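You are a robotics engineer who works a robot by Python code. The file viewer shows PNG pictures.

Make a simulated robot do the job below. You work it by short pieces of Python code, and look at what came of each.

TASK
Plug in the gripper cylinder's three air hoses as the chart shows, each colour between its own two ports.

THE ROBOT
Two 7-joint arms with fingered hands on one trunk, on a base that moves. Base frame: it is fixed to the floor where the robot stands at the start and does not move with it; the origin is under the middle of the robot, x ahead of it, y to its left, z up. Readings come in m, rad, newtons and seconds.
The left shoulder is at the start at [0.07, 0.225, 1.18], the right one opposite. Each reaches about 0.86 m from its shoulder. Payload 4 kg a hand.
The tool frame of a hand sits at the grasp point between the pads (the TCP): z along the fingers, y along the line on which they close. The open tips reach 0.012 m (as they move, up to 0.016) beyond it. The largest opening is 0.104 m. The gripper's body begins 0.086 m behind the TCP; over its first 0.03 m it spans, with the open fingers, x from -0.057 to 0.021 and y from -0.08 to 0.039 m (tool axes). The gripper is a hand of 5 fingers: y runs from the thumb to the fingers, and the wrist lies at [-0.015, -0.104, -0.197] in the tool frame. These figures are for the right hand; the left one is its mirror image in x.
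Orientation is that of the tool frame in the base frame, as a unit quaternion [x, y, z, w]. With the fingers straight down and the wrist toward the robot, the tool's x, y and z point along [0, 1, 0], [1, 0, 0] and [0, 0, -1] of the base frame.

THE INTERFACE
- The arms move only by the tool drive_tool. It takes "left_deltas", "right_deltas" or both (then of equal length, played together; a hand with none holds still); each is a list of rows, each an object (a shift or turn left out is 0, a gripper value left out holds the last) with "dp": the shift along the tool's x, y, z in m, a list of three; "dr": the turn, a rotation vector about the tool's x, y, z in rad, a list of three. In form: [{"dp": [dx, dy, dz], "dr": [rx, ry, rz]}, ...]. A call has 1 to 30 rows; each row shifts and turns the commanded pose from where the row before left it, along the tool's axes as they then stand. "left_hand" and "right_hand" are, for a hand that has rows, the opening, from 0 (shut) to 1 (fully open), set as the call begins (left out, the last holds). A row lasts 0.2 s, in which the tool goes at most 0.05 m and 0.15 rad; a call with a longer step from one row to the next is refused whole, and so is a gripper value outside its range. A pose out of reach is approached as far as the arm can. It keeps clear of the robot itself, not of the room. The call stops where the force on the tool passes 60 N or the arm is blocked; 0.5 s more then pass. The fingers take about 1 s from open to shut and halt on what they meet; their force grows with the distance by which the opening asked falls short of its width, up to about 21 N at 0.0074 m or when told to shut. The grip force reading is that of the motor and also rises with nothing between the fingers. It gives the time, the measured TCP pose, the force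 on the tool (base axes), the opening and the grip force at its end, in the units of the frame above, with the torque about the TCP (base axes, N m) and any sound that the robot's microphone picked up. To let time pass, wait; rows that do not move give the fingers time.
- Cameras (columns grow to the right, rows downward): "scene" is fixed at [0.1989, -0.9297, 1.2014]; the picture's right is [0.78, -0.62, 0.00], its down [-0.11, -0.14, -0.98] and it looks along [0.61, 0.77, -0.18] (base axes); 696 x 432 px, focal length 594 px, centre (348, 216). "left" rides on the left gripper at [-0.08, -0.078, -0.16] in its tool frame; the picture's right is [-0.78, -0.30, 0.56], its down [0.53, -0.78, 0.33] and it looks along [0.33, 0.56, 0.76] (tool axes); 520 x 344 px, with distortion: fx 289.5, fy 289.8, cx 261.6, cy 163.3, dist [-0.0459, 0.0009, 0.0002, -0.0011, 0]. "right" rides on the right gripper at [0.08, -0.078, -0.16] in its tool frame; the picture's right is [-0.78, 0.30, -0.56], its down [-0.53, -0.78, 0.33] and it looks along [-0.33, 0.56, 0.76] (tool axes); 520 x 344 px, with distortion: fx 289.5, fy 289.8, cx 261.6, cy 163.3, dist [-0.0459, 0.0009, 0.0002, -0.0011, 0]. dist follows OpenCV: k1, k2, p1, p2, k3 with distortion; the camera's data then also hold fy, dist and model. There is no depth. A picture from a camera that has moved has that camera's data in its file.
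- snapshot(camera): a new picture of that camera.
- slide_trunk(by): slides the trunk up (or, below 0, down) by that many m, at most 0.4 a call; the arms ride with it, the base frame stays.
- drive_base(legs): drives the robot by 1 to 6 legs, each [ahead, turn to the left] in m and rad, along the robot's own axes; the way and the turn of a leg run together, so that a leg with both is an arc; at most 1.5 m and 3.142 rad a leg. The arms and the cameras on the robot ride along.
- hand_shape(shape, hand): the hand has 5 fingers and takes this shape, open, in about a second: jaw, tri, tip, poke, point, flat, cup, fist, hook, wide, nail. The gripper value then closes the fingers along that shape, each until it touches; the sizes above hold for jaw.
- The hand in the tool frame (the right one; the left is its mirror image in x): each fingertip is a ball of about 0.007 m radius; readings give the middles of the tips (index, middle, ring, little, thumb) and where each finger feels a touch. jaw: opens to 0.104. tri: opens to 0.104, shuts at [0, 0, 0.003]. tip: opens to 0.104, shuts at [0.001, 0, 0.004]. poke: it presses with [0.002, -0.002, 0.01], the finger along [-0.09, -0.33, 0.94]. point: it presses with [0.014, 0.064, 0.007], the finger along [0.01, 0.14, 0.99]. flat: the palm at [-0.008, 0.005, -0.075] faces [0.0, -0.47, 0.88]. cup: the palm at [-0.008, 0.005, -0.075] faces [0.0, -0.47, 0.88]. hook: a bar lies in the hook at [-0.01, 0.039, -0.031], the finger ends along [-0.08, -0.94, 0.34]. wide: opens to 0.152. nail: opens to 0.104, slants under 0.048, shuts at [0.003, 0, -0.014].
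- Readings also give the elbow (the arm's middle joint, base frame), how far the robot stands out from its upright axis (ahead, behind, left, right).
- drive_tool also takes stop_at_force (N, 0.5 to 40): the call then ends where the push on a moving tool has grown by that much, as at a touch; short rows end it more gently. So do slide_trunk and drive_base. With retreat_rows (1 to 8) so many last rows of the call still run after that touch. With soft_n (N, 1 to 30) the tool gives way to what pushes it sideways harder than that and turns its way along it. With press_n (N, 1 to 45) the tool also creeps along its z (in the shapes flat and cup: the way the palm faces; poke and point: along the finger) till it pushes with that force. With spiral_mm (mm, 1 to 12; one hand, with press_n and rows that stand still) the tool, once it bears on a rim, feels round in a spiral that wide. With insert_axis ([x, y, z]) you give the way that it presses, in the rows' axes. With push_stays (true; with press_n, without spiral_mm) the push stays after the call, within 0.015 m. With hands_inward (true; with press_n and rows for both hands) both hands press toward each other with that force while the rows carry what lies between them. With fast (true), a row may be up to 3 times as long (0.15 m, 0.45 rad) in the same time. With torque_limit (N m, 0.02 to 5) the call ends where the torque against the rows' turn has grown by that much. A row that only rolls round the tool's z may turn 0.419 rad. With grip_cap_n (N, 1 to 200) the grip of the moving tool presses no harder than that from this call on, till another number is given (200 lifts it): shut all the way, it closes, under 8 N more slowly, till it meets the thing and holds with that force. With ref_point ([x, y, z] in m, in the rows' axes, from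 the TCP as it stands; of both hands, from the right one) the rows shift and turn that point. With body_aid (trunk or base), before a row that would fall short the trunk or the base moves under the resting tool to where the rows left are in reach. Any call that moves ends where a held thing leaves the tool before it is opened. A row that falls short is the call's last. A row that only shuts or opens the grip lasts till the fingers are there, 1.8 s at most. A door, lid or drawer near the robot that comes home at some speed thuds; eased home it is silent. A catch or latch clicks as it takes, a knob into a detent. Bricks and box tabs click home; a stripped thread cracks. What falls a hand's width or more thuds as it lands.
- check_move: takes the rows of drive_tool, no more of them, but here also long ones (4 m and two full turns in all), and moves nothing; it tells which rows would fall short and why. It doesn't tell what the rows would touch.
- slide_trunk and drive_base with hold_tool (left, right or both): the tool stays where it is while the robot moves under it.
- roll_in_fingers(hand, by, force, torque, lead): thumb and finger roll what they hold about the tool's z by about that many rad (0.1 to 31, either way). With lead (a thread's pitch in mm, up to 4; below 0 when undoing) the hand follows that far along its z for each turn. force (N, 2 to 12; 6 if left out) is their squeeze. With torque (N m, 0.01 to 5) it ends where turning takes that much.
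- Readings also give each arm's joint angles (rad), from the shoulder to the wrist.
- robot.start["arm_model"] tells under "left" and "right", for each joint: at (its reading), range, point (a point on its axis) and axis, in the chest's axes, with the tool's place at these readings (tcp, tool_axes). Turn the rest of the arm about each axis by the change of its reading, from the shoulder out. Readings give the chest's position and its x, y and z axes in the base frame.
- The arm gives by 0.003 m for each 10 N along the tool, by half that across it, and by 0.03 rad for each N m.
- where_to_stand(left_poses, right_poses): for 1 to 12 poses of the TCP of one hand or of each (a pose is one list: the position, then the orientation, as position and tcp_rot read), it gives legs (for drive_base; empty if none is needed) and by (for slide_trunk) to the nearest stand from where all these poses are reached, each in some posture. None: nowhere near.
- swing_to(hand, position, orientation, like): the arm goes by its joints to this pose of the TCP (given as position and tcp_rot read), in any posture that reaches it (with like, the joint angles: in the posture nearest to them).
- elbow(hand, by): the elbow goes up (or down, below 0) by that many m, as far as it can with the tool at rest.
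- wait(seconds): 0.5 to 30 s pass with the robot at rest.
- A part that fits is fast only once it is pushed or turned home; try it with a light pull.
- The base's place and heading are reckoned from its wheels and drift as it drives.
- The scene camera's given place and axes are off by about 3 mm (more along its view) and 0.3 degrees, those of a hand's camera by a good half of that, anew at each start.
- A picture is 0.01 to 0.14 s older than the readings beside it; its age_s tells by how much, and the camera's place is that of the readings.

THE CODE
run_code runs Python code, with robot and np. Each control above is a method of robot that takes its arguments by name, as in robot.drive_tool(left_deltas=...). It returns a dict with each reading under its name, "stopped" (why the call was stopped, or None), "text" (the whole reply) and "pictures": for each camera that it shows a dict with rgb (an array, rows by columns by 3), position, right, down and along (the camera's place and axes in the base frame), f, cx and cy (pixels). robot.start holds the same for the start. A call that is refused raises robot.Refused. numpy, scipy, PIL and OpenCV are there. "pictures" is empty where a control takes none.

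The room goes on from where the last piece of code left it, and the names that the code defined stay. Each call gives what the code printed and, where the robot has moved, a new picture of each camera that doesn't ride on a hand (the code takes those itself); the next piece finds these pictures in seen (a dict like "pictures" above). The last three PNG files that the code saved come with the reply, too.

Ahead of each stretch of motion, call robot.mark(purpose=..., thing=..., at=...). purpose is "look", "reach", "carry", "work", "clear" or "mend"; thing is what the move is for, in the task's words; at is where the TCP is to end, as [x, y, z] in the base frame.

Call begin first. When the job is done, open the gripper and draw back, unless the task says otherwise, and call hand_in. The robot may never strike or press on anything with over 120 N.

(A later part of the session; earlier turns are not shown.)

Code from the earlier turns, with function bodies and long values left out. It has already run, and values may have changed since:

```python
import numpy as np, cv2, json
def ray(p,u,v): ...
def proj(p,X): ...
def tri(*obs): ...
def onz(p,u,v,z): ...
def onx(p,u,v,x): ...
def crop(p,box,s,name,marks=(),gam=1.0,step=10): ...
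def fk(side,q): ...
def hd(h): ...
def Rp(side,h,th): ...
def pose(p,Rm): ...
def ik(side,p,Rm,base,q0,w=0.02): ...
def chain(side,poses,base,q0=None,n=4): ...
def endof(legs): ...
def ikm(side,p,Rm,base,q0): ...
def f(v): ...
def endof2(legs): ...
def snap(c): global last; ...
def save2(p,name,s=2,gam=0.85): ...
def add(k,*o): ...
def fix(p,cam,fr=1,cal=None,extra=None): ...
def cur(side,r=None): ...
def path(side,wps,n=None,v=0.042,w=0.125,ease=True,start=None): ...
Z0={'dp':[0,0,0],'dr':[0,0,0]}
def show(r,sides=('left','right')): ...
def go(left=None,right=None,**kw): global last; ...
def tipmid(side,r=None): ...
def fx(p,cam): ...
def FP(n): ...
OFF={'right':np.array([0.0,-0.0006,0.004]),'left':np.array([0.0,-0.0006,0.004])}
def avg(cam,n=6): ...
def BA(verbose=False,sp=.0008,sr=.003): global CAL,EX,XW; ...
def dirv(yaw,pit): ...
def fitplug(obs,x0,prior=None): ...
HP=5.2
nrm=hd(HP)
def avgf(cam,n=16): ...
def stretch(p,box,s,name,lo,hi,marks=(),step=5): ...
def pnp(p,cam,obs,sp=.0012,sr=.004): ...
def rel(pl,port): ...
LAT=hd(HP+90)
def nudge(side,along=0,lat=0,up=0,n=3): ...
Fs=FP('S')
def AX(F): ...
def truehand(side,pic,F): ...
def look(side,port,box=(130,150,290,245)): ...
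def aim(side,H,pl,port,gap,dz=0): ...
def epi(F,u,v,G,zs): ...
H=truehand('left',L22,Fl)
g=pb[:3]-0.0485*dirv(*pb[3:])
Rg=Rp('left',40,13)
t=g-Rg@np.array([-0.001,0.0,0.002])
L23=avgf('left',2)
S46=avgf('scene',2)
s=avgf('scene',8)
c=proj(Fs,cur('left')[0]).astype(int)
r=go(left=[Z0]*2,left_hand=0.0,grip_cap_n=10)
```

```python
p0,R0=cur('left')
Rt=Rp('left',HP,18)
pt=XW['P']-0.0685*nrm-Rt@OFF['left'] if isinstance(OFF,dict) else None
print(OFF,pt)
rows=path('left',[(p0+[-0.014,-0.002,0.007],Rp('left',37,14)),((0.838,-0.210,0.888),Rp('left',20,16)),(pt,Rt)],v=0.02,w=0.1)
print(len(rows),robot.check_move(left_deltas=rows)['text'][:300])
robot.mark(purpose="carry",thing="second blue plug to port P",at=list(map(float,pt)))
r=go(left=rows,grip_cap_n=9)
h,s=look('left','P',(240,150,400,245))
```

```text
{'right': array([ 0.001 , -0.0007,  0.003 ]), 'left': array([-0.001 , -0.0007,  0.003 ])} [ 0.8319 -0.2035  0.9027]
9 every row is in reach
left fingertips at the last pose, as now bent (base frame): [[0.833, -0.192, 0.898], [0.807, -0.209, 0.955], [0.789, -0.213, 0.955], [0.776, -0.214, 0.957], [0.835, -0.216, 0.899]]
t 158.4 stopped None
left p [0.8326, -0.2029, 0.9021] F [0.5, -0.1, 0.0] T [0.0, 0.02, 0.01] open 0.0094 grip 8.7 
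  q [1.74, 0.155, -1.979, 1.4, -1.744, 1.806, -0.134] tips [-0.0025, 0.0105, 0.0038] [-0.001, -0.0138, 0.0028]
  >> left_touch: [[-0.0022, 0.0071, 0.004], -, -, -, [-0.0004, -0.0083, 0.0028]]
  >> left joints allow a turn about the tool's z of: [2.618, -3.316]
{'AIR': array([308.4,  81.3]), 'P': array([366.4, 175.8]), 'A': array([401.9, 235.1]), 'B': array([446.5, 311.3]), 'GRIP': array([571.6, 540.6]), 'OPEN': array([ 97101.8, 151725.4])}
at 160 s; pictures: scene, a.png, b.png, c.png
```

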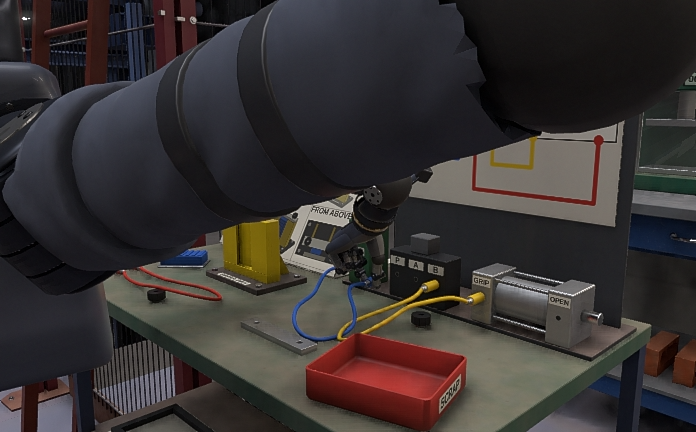

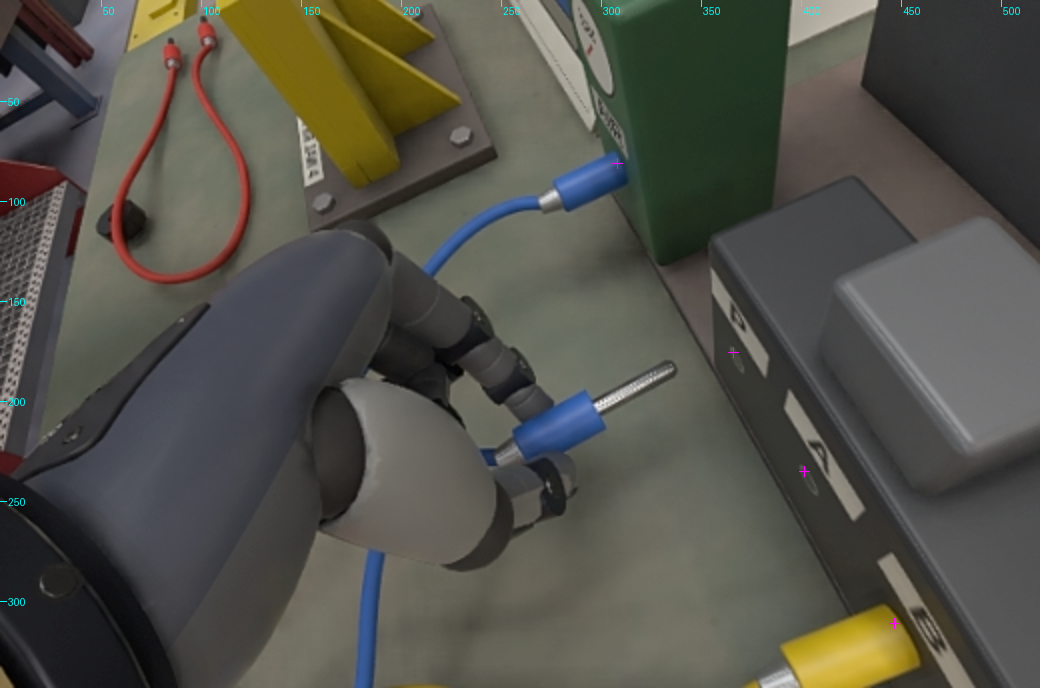

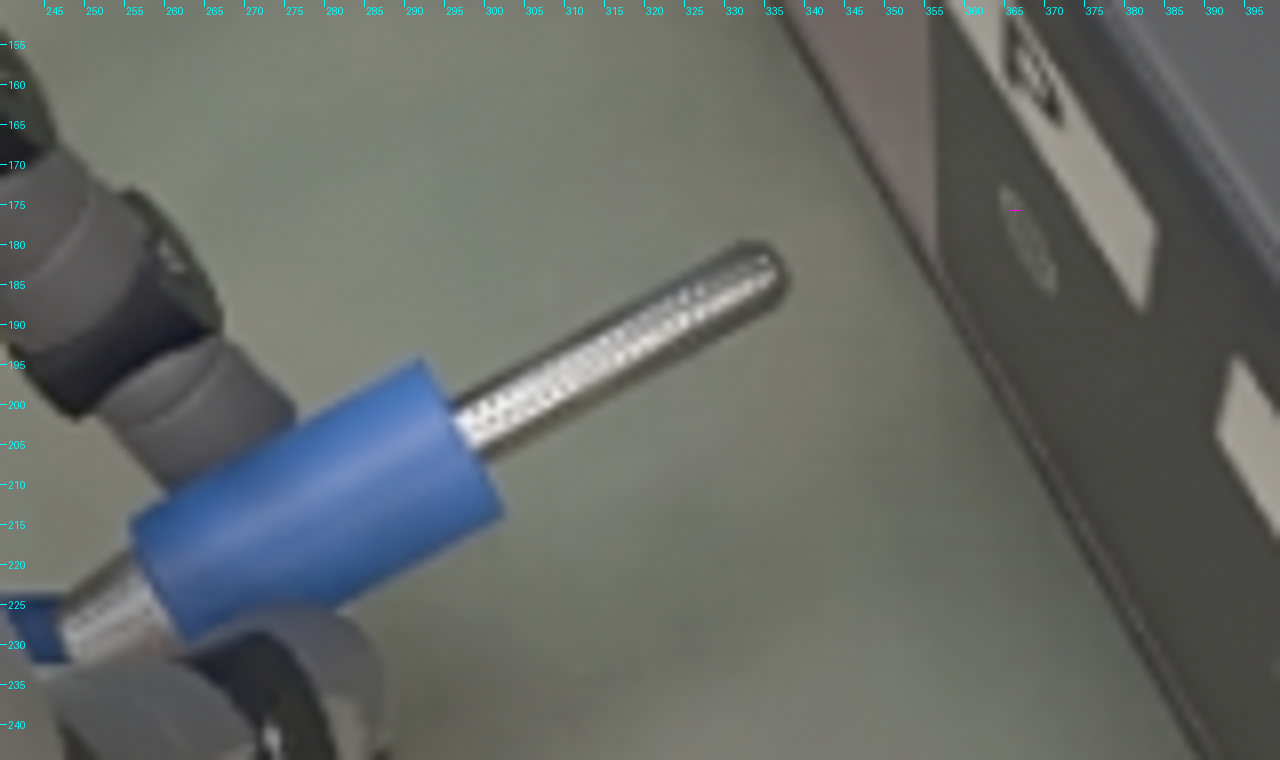

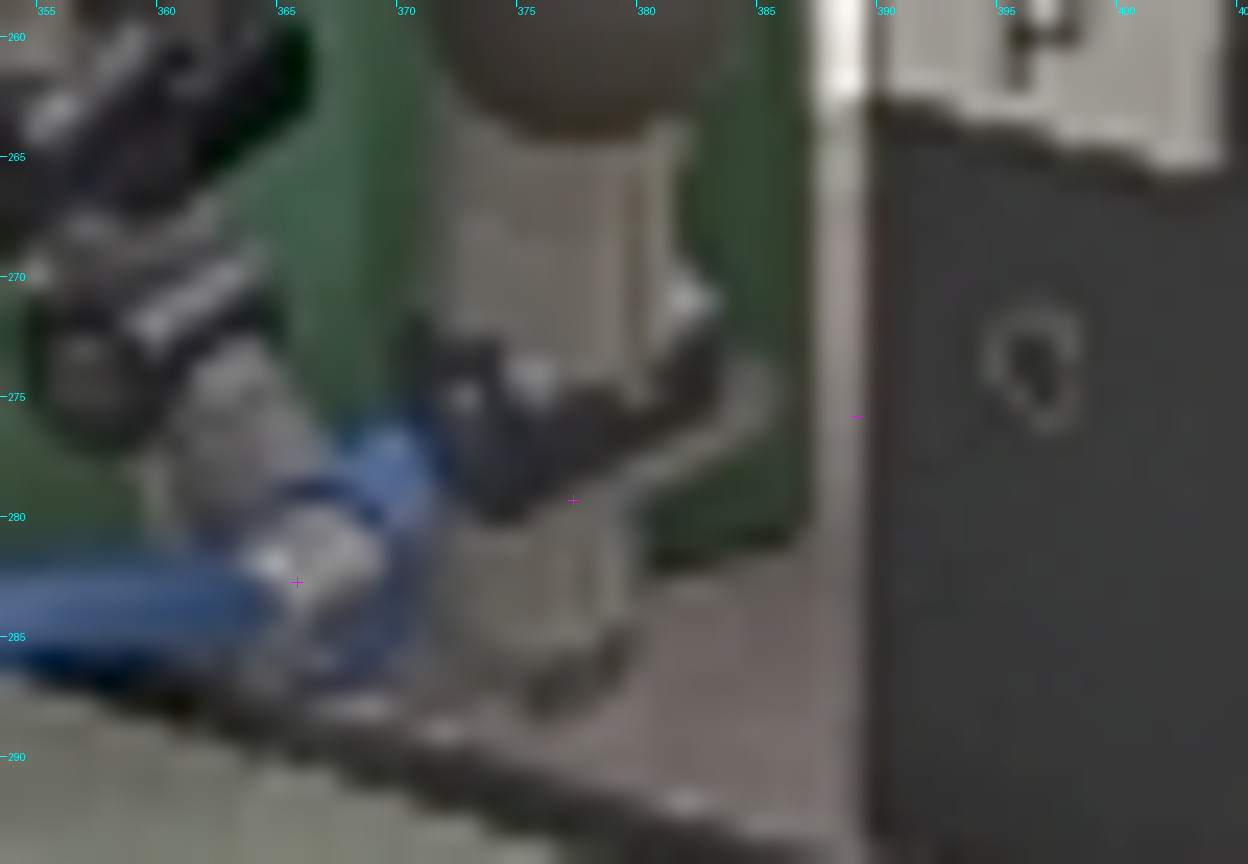

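```python
F0=fx(h,'left')
print({k:np.round(proj(F0,v),1) for k,v in XW.items()})
crop(h,(380,215,470,345),8,'a.png',gam=0.65,step=5)
crop(h,(140,30,370,150),5,'b.png',gam=0.7,step=10,marks=[proj(F0,v) for k,v in XW.items()])
```

```text
{'AIR': array([308.4,  81.3]), 'P': array([366.4, 175.8]), 'A': array([401.9, 235.1]), 'B': array([446.5, 311.3]), 'GRIP': array([571.6, 540.6]), 'OPEN': array([ 97101.8, 151725.4]), 'y1tip': array([164. , 141.4]), 'y1body': array([173.6, 168.4]), 'y2tip': array([135.3, 160.2]), 'y2body': array([141.3, 188.8]), 'nut1': array([351.7, 393.5]), 'nut2': array([ 56.4, 106.4]), 'r2tip': array([84.6, 18.7]), 'r1tip': array([100.8,   8.3]), 'barhole': array([ 82.8, 246.1]), 'b1collar': array([474. , 695.3]), 'b2collar': array([401.1, 725.7]), 'platecorner': array([300.7,  86.1]), 'b1tip': array([588.9, 869.4]), 'b2tip': array([ 650.6, 1345. ]), 'b1body': array([486.3, 695.8]), 'b2body': array([414.5, 718.2]), 'plateR': array([34796.8, 57032. ]), 'cylc1': array([606.5, 535.6]), 'cylc2': array([-33661.4, -52922.7]), 'cylc3': array([767.2, 419.8]), 'cylc4': array([-16165.9, -15920.3]), 'valveFL': array([354. , 116.1]), 'jawbolt': array([230.2,  66.4])}
at 160 s; pictures: a.png, b.png
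```

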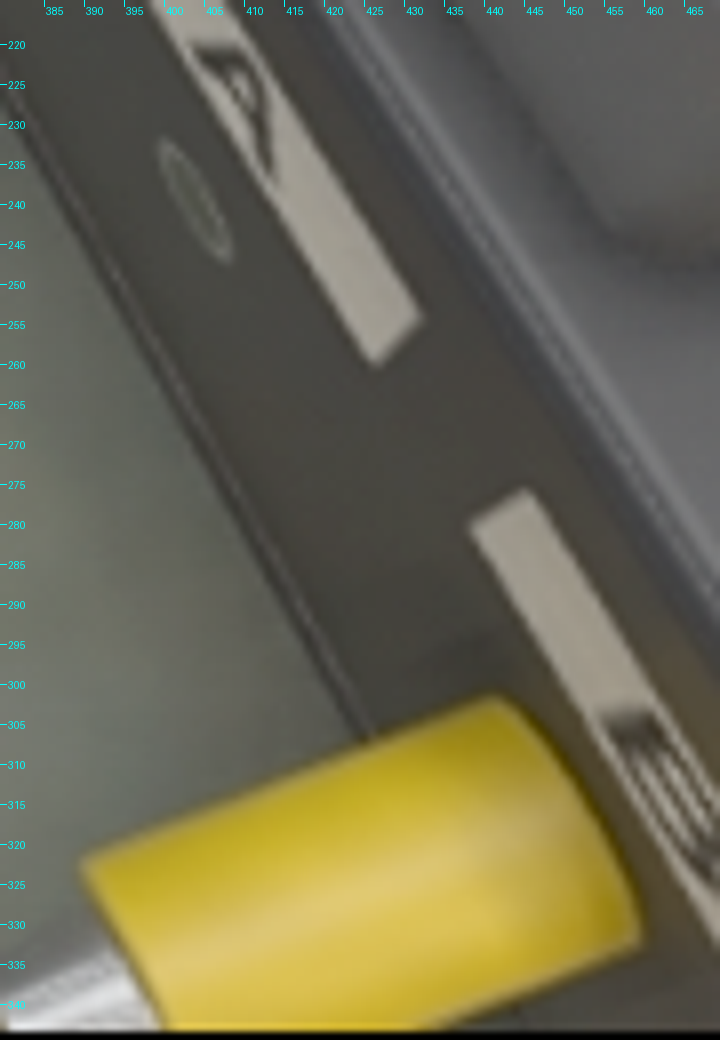

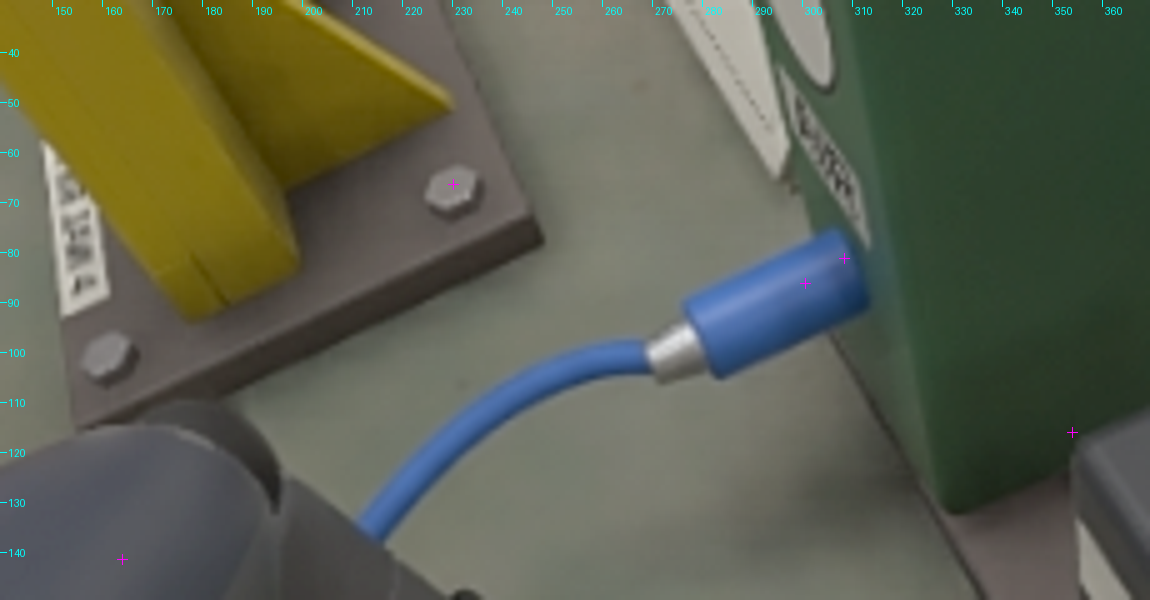

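```python
F=pnp(h,'left',[('P',368.1,179.5,.4),('A',403.9,239.6,.4),('AIR',310.0,83.2,.7),('B',450.6,316.8,1.2),('jawbolt',229.8,67.0,.6)],sp=.002)
pl=fitplug([(F,0,337.75,182.0,.6,.3),(F,0.030,297.3,204.1,.6,.3),(F,0.058,260.75,224.5,.8,.6),(Fs,0.0,385.8,275.0,.8,.3),(Fs,0.064,367.0,281.8,1.0,.4)],[0.88,-0.2,0.9,5,0])
rel(pl,'P')
H=truehand('left',h,F);print(H[0],cur('left')[0], 'pinch',H[0]+H[1]@OFF['left'], 'behind',(pl[:3]-H[0]-H[1]@OFF['left'])@dirv(pl[3],pl[4]), (H[0]+H[1]@OFF['left'])-(pl[:3]-((pl[:3]-H[0]-H[1]@OFF['left'])@dirv(pl[3],pl[4]))*dirv(pl[3],pl[4])))
```

```text
pnp [-0.0008 -0.0022  0.0019 -0.0009  0.0017 -0.0009] res [-0.  -0.6  0.5  0.1 -1.  -0.1 -1.   0.4  0.9  0.7]
tip [ 0.8837 -0.1928  0.9003] yaw 12.3 pitch -1.7 res [ 0.   0.6  0.6 -0.5 -0.8  0.1  1.8 -0.7 -2.   0.6]
tip rel: along -17.9 lat 6.7 up 0.1 mm; yaw err 7.1 pitch -1.7
[ 0.8326 -0.2001  0.9017] [ 0.8326 -0.2029  0.9021] pinch [ 0.8346 -0.2006  0.8992] behind 0.04959726811355285 [-0.0007  0.0027 -0.0025]
at 160 s; pictures: none, as the robot has not moved
```

```python
pa,Ra=aim('left',H,pl,'P',0.004)
rows=path('left',[(pa,Ra)],start=H,n=4)
robot.mark(purpose="carry",thing="second blue plug to port P",at=list(map(float,pa)))
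r=go(left=rows)
h,s=look('left','P',(240,150,400,245))
crop(h,(140,30,470,345),3,'a.png',gam=0.7,step=10)
```

```text
t 160.8 stopped None
left p [0.8465, -0.203, 0.9007] F [0.8, 0.5, -0.4] T [-0.01, -0.01, 0.05] open 0.01 grip 9.3 
  q [1.752, 0.18, -2.004, 1.443, -1.822, 1.733, -0.204] tips [-0.0005, 0.0109, 0.004] [-0.0019, -0.0143, 0.0031]
  >> left_touch: [[-0.0013, 0.0072, 0.0037], -, -, -, [-0.0008, -0.0092, 0.0028]]
  >> left joints allow a turn about the tool's z of: [2.618, -3.491]
{'AIR': array([277.7,  88.6]), 'P': array([341.3, 174.8]), 'A': array([380.3, 228.4]), 'B': array([429.5, 297.1]), 'GRIP': array([573.1, 506. ]), 'OPEN': array([26535.7, 34674.4])}
at 162 s; pictures: scene, b.png, c.png, a.png
```

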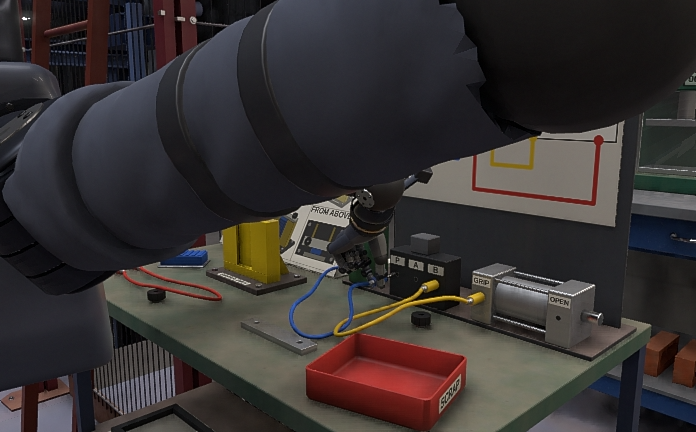

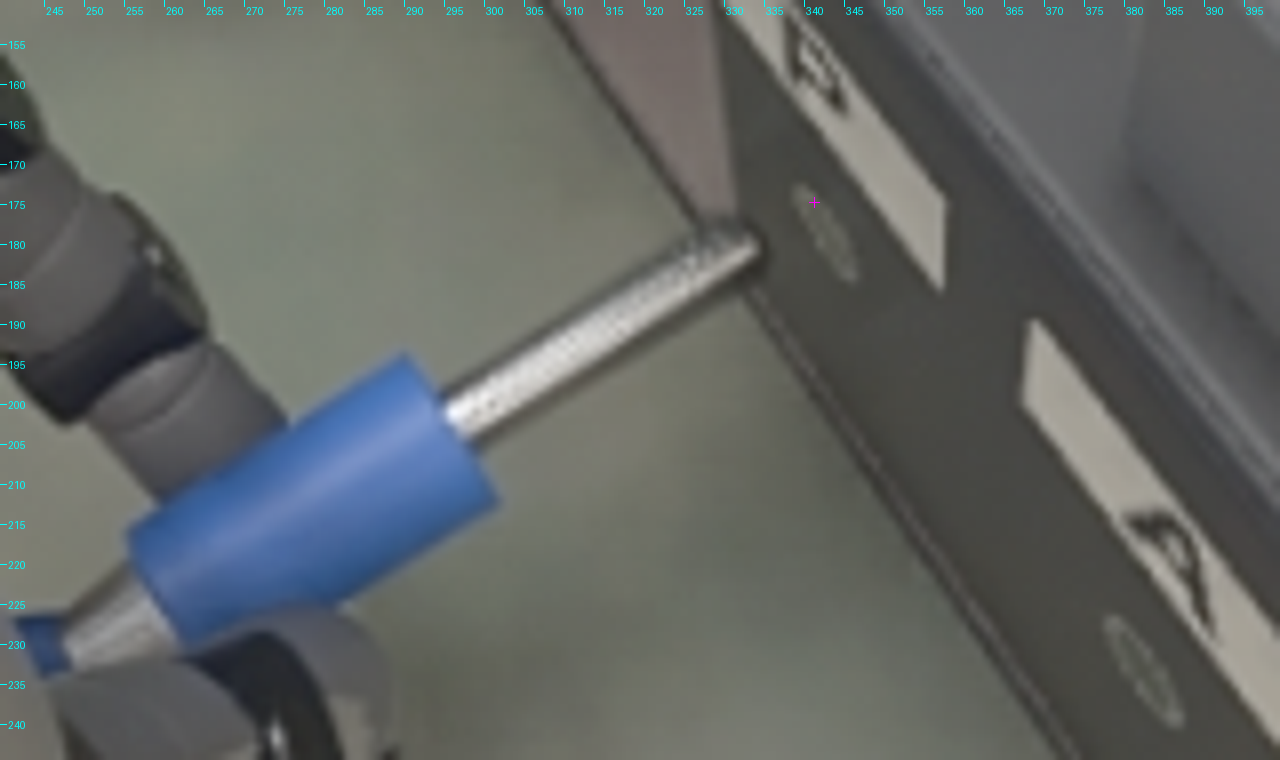

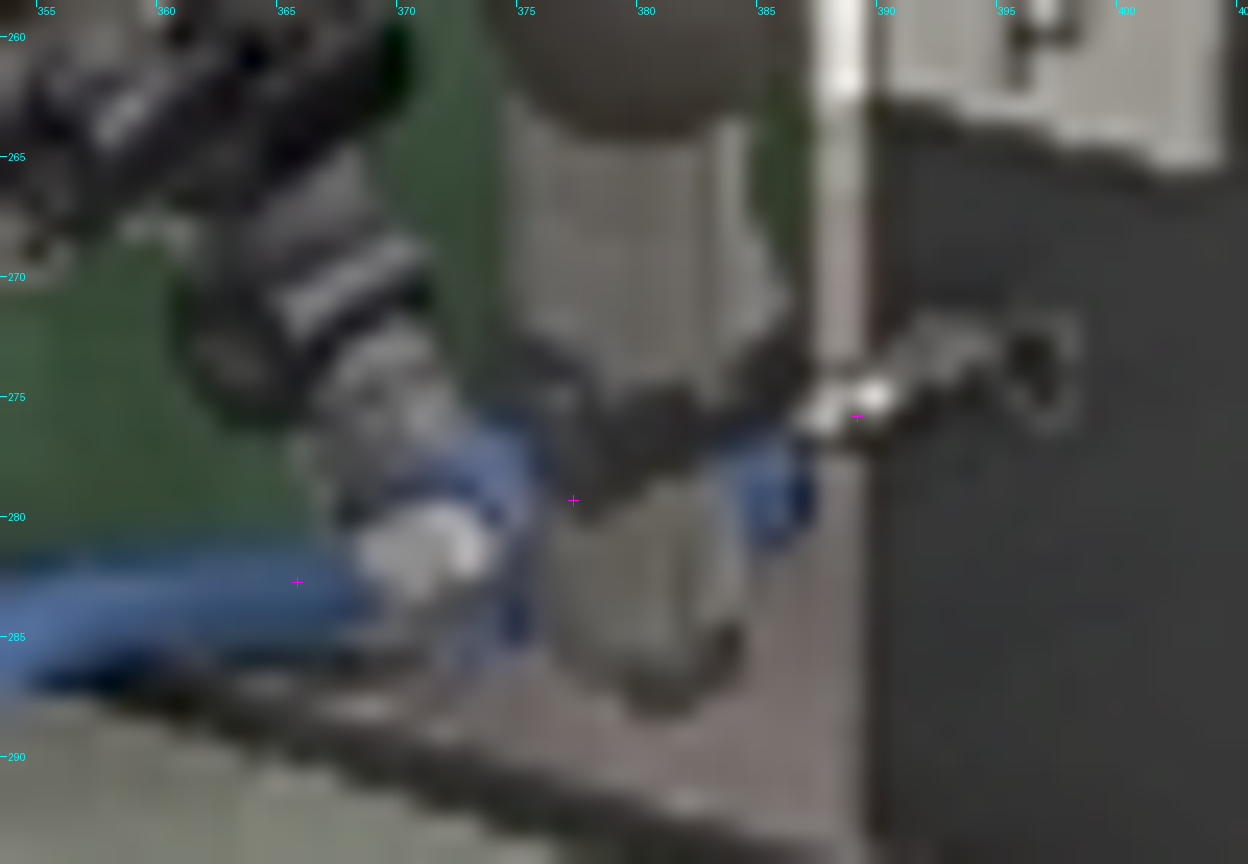

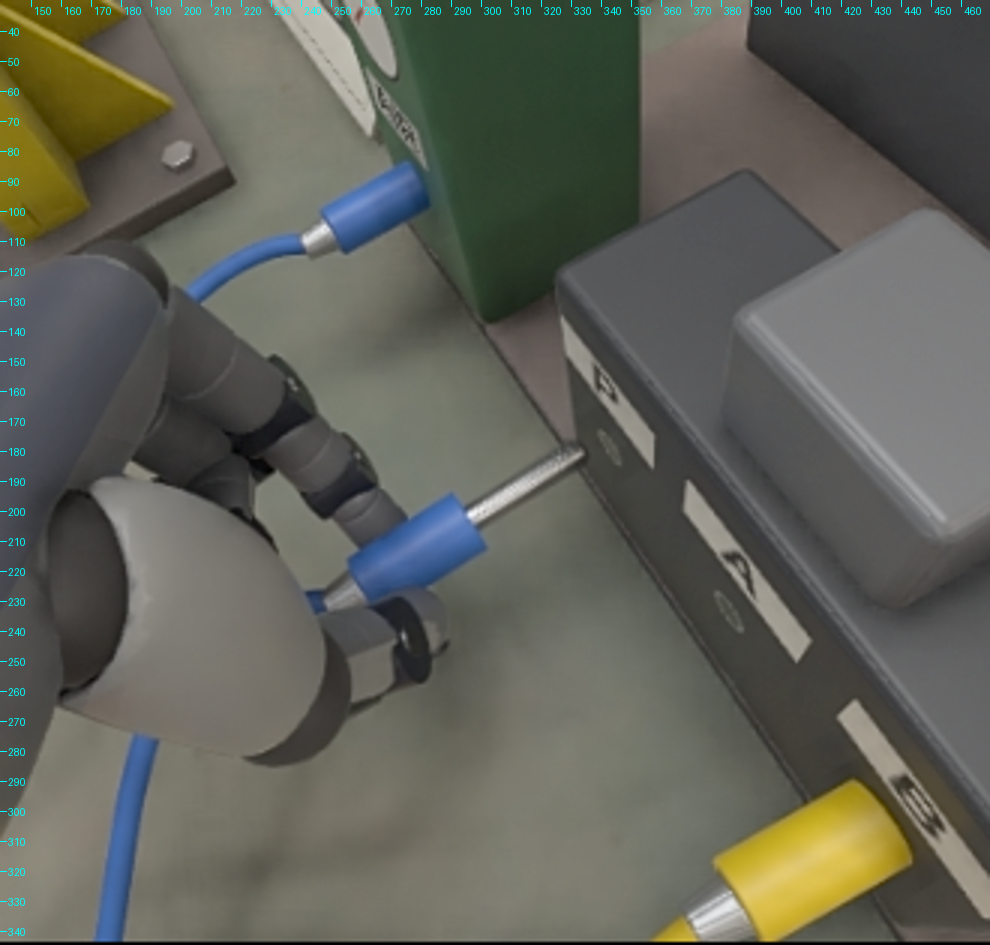

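```python
F=pnp(h,'left',[('P',342.75,178.6,.4),('A',382.4,233.5,.4),('AIR',278.8,90.2,.8),('B',434.5,302.8,1.5),('jawbolt',198.8,80.8,.7)],sp=.002)
pl=fitplug([(F,0,334.9,178.6,.6,.3),(F,0.030,296.1,202.6,.6,.3),(F,0.058,261.0,225.75,.8,.6),(Fs,0.0,394.5,273.2,1.2,.4),(Fs,0.064,371.2,281.8,1.5,.4)],[0.89,-0.2,0.9,5,0])
rel(pl,'P')
H=truehand('left',h,F)
```

```text
pnp [-0.0004 -0.0022  0.0024  0.0006  0.0005 -0.0006] res [ 0.2 -0.3  0.3 -0.3 -0.7  0.5 -1.2  0.6  0.4  0.2]
tip [ 0.8975 -0.1958  0.9009] yaw 8.4 pitch 1.3 res [ 0.3  0.5  0.4 -1.  -0.7  1.  -0.3 -0.1 -0.5 -0. ]
tip rel: along -4.4 lat 2.4 up 0.8 mm; yaw err 3.2 pitch 1.3
at 162 s; pictures: none, as the robot has not moved
```

```python
pa,Ra=aim('left',H,pl,'P',0.003)
pa=pa-0.0008*LAT
rows=path('left',[(pa,Ra)],start=H,n=2,ease=False)+[Z0]+path('left',[(pa+0.016*nrm,Ra)],start=(pa,Ra),n=5,ease=False)
robot.mark(purpose="work",thing="second blue plug into port P",at=list(map(float,pa+0.033*nrm)))
r=go(left=rows,stop_at_force=4.5)
h,s=look('left','P',(240,150,400,245))
```

```text
t 163.9 stopped stopped in row 7 (left hand): the force on the tool changed by as much as was asked; the commanded pose now lies on the row's line, as far along as the tool got
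left p [0.852, -0.2025, 0.8984] F [-0.7, 0.2, -0.1] T [0.0, 0.03, 0.04] open 0.0099 grip 9.0 
  q [1.752, 0.187, -2.005, 1.429, -1.834, 1.702, -0.284] tips [-0.0005, 0.0109, 0.004] [-0.0001, -0.0135, 0.0024]
  >> left_touch: [[-0.0016, 0.0079, 0.0038], -, -, -, [0.0002, -0.0082, 0.003]]
  >> left joints allow a turn about the tool's z of: [2.443, -3.665]
  >> stopped in row 7 (left hand): the force on the tool changed by as much as was asked; the commanded pose now lies on the row's line, as far along as the tool got
{'AIR': array([263.9,  92.4]), 'P': array([331.5, 175.1]), 'A': array([373. , 226.6]), 'B': array([425.6, 292.7]), 'GRIP': array([581. , 494.5]), 'OPEN': array([30240.8, 36063.6])}
at 164 s; pictures: scene, a.png, b.png, c.png
```

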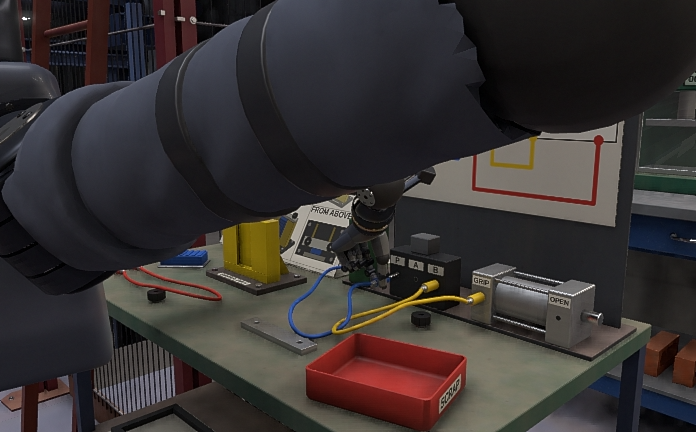

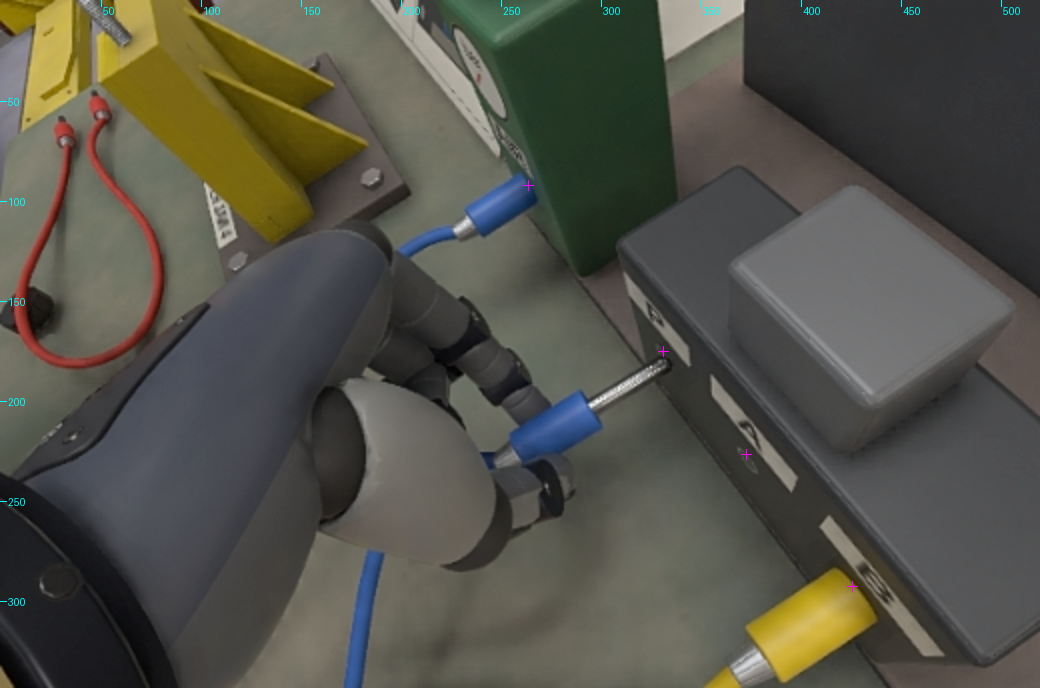

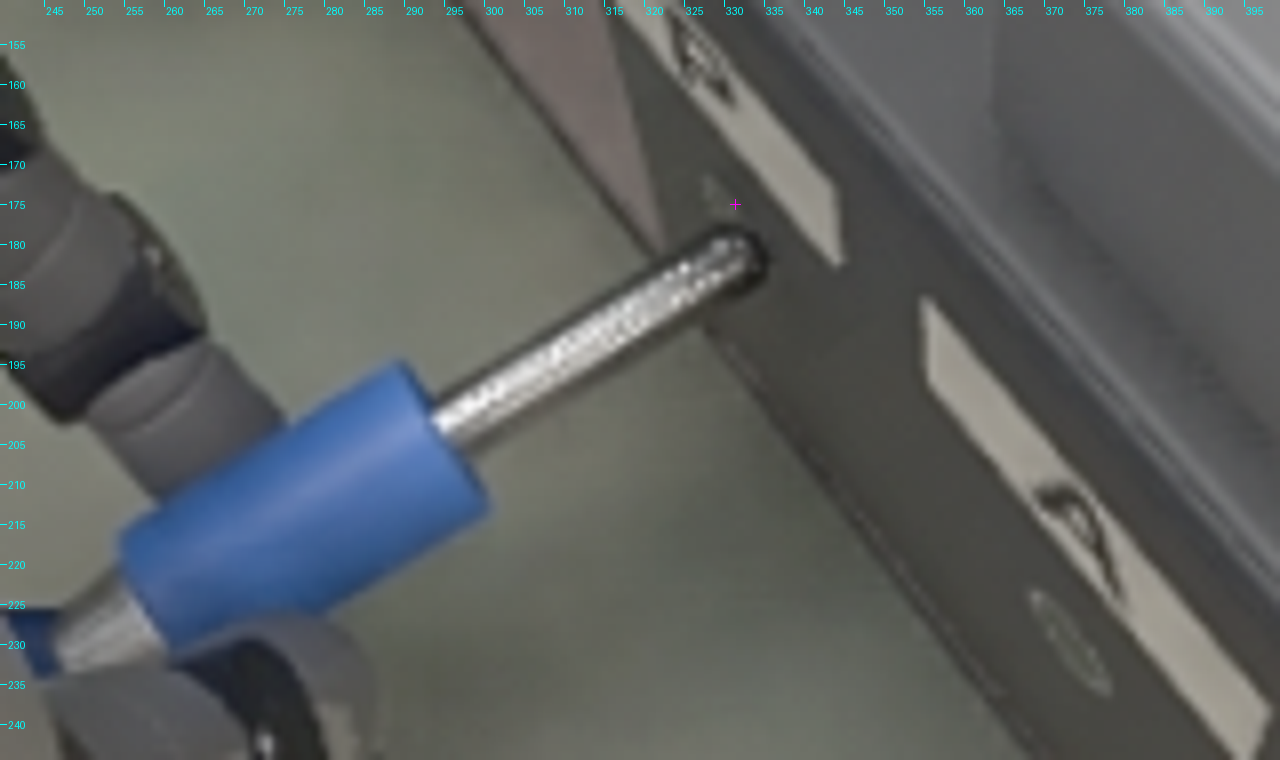

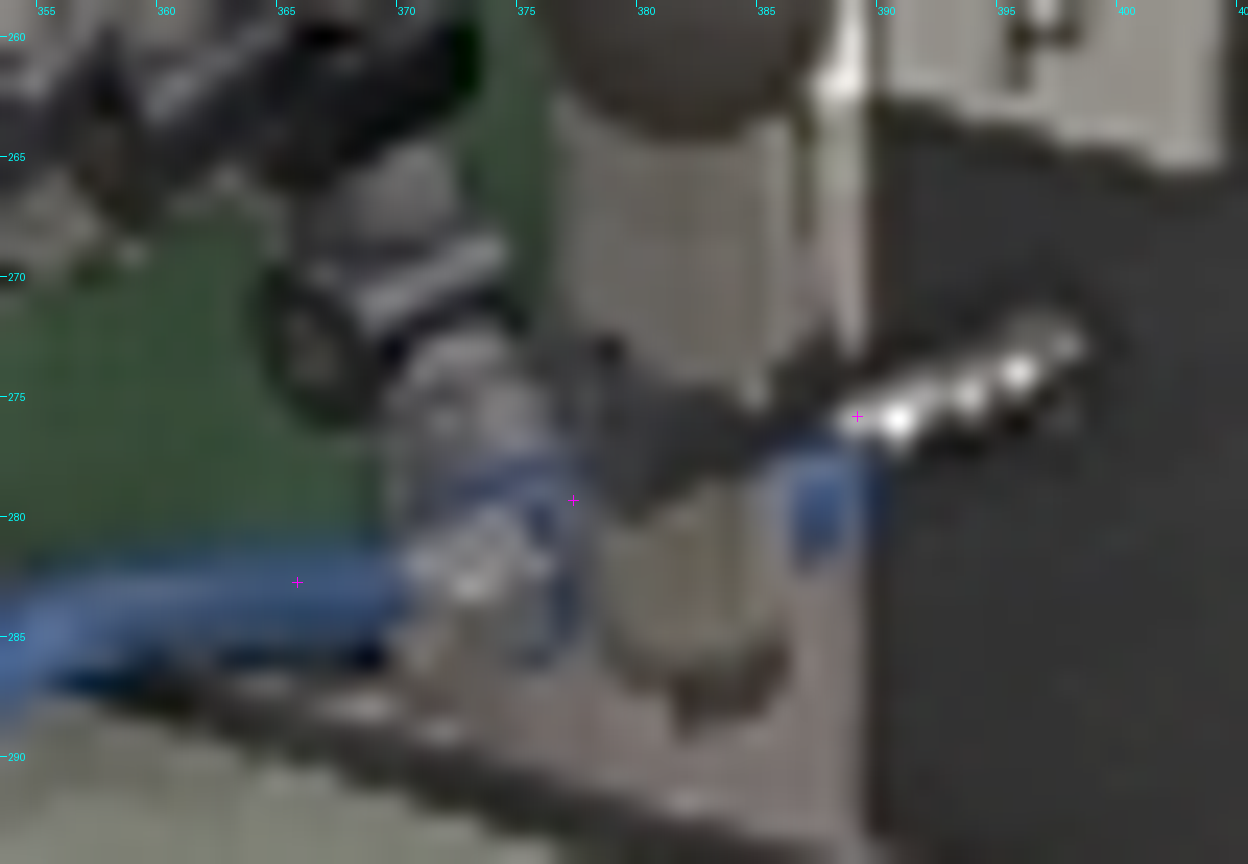

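```python
F=pnp(h,'left',[('P',331.75,177.25,.7),('A',373.4,229.9,.4),('AIR',263.8,93.4,1.),('B',428.0,297.5,2),('jawbolt',185.5,88.3,1.)],sp=.002)
pl=fitplug([(F,0,335.0,180.1,.6,.3),(F,0.030,295.3,203.75,.6,.3),(F,0.058,259.9,226.25,.8,.6),(Fs,0.0,399.1,272.5,1.2,.4),(Fs,0.064,373.5,282.25,1.5,.4)],[0.89,-0.2,0.9,5,0])
rel(pl,'P')
H=truehand('left',h,F);print(proj(Fs,XW['P']),proj(F,XW['P']))
```

```text
pnp [ 0.0003 -0.0014  0.0018  0.0003  0.0005 -0.0007] res [-0.2  0.2  0.3 -0.2 -0.2  0.1 -0.6 -0.2  0.4  0.1]
tip [ 0.9028 -0.2016  0.9025] yaw 1.6 pitch 5.1 res [ 0.6  0.5 -0.  -1.  -0.5  1.  -0.4 -0.1 -1.1  0. ]
tip rel: along 0.3 lat -3.8 up 2.4 mm; yaw err -3.6 pitch 5.1
[396.8475 273.5926] [331.5945 177.3833]
at 164 s; pictures: none, as the robot has not moved
```

```python
pa,Ra=aim('left',H,pl,'P',0.002)
pm=H[0]-0.002*nrm
rows=path('left',[(pm,None)],start=H,n=1,ease=False)+path('left',[(pa,Ra)],start=(pm,H[1]),n=2,ease=False)
robot.mark(purpose="mend",thing="second blue plug into port P",at=list(map(float,pa)))
r=go(left=rows)
h,s=look('left','P',(240,150,400,245))
```

```text
t 165.0 stopped None
left p [0.8511, -0.2029, 0.9034] F [1.2, -0.6, 0.7] T [-0.01, 0.02, 0.01] open 0.0099 grip 8.3 
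  q [1.745, 0.169, -1.976, 1.347, -1.752, 1.749, -0.342] tips [-0.0005, 0.0109, 0.004] [-0.0001, -0.0135, 0.0024]
  >> left_touch: [[-0.0024, 0.0074, 0.0037], -, -, -, [-0.0002, -0.0082, 0.0032]]
  >> left joints allow a turn about the tool's z of: [2.443, -3.665]
{'AIR': array([273.7,  88.8]), 'P': array([337.6, 175.9]), 'A': array([376.9, 230.2]), 'B': array([426.6, 299.9]), 'GRIP': array([571.7, 511.7]), 'OPEN': array([36070.2, 47648.4])}
at 166 s; pictures: scene, a.png, b.png, c.png
```

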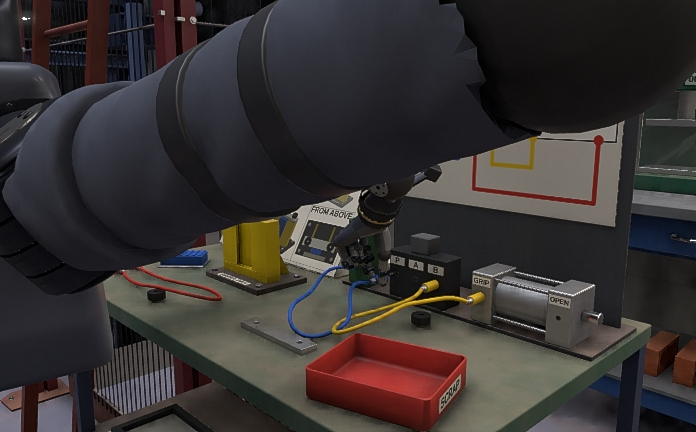

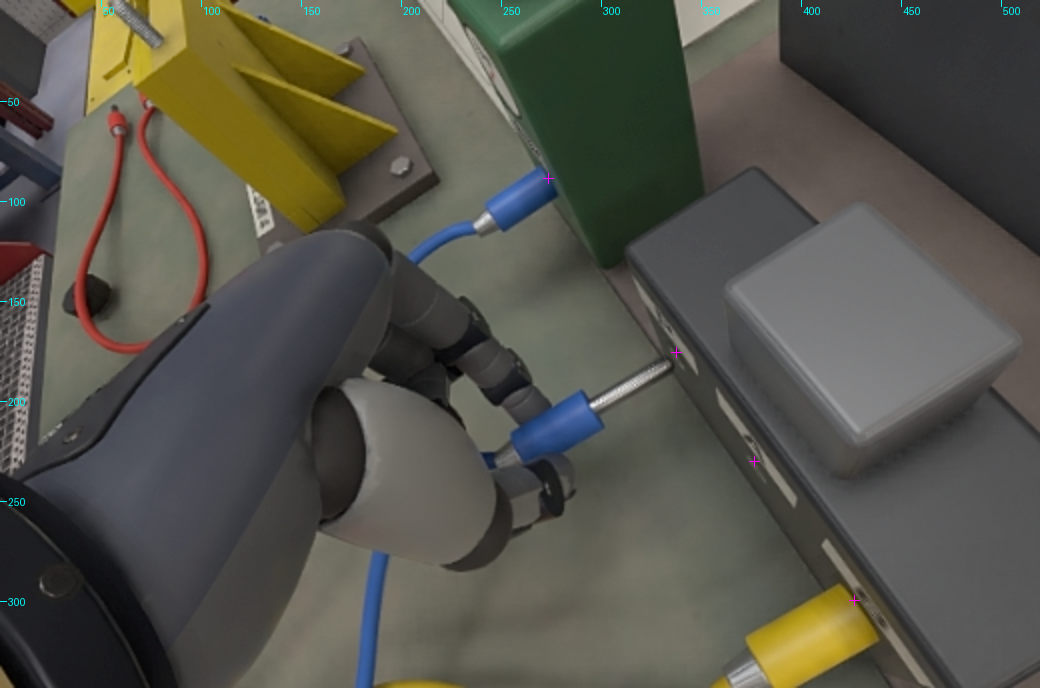

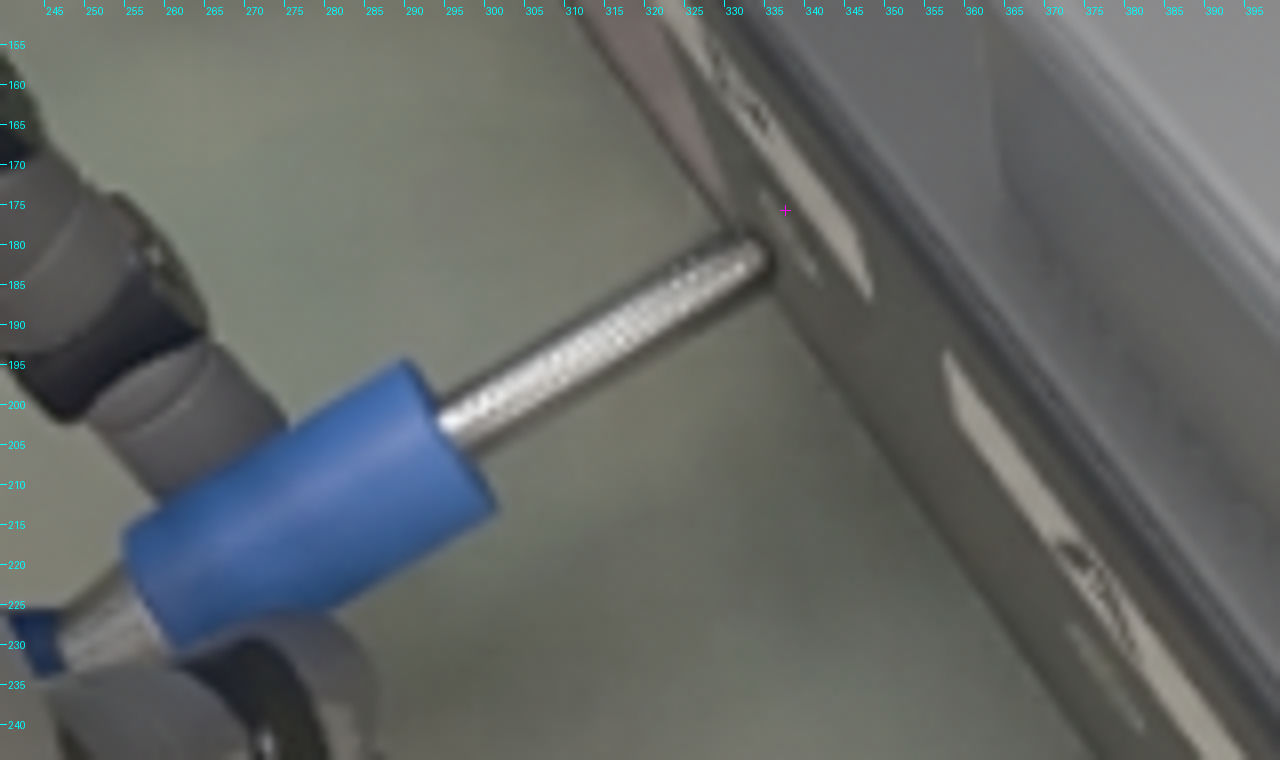

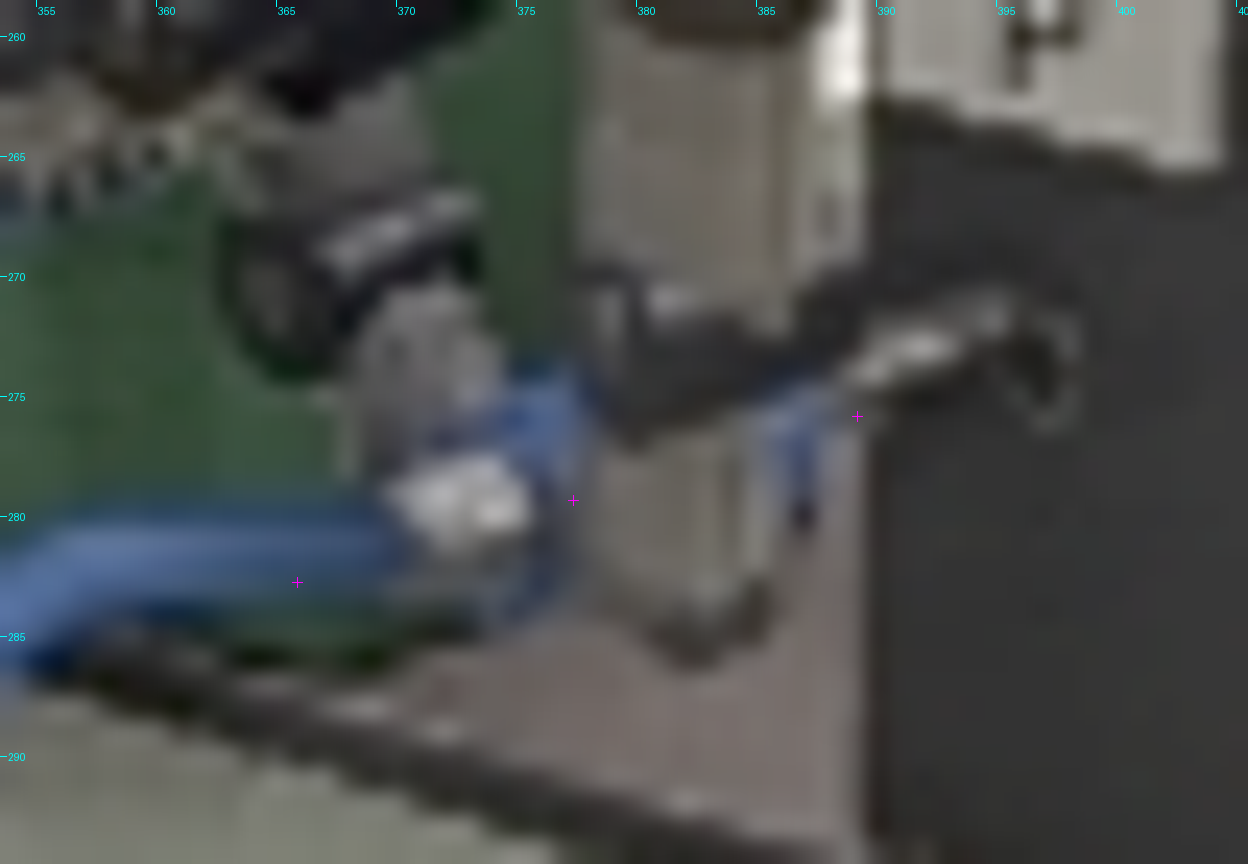

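```python
F=pnp(h,'left',[('P',338.4,179.0,.5),('A',377.8,234.3,.5),('AIR',274.5,90.3,1.),('B',429.5,305,2),('jawbolt',200.0,82.3,1.)],sp=.002)
pl=fitplug([(F,0,336.0,180.75,.6,.3),(F,0.030,295.9,203.7,.6,.3),(F,0.058,260.5,226.1,.8,.6),(Fs,0.0,396.0,271.6,1.2,.4),(Fs,0.064,372.9,279.5,1.5,.4)],[0.89,-0.2,0.9,5,0])
rel(pl,'P')
H=truehand('left',h,F);print(H[0],proj(Fs,XW['P']),proj(F,XW['P']))
```

```text
pnp [-0.0002 -0.0019  0.0017 -0.0004  0.0007 -0.0015] res [-0.1 -0.2  0.4 -0.2 -0.6  0.1 -0.7  0.1  0.6  0.6]
tip [ 0.9002 -0.2001  0.9049] yaw 3.1 pitch 2.6 res [ 0.9  0.8 -0.4 -1.5 -0.6  1.5  0.8 -0.4 -1.5 -0. ]
tip rel: along -2.1 lat -2.2 up 4.8 mm; yaw err -2.1 pitch 2.6
[ 0.8517 -0.2006  0.9028] [396.8475 273.5926] [338.3345 178.8808]
at 166 s; pictures: none, as the robot has not moved
```

```python
robot.mark(purpose="mend",thing="second blue plug into port P",at=[0.851,-0.201,0.899])
r=go(left=nudge('left',0,2.0,-4.3,2))
print(r['chest position'])
h,s=look('left','P',(240,150,400,245))
```

```text
t 167.1 stopped None
left p [0.8507, -0.2022, 0.8991] F [-0.6, -0.1, -0.2] T [0.03, 0.03, 0.04] open 0.009 grip 8.7 
  q [1.738, 0.173, -1.981, 1.346, -1.758, 1.742, -0.34] tips [-0.0005, 0.0109, 0.004] [-0.0025, -0.0125, 0.0025]
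  >> left_touch: [[-0.0019, 0.0073, 0.004], -, -, -, [-0.0008, -0.0085, 0.0028]]
  >> left joints allow a turn about the tool's z of: [2.443, -3.665]
[0.2414, -0.2862, 1.1358]
{'AIR': array([271.9,  86.2]), 'P': array([337.2, 175.6]), 'A': array([377.8, 232.1]), 'B': array([429.5, 305.1]), 'GRIP': array([580.2, 527.4]), 'OPEN': array([184618.3, 247770. ])}
at 168 s; pictures: scene, a.png, b.png, c.png
```

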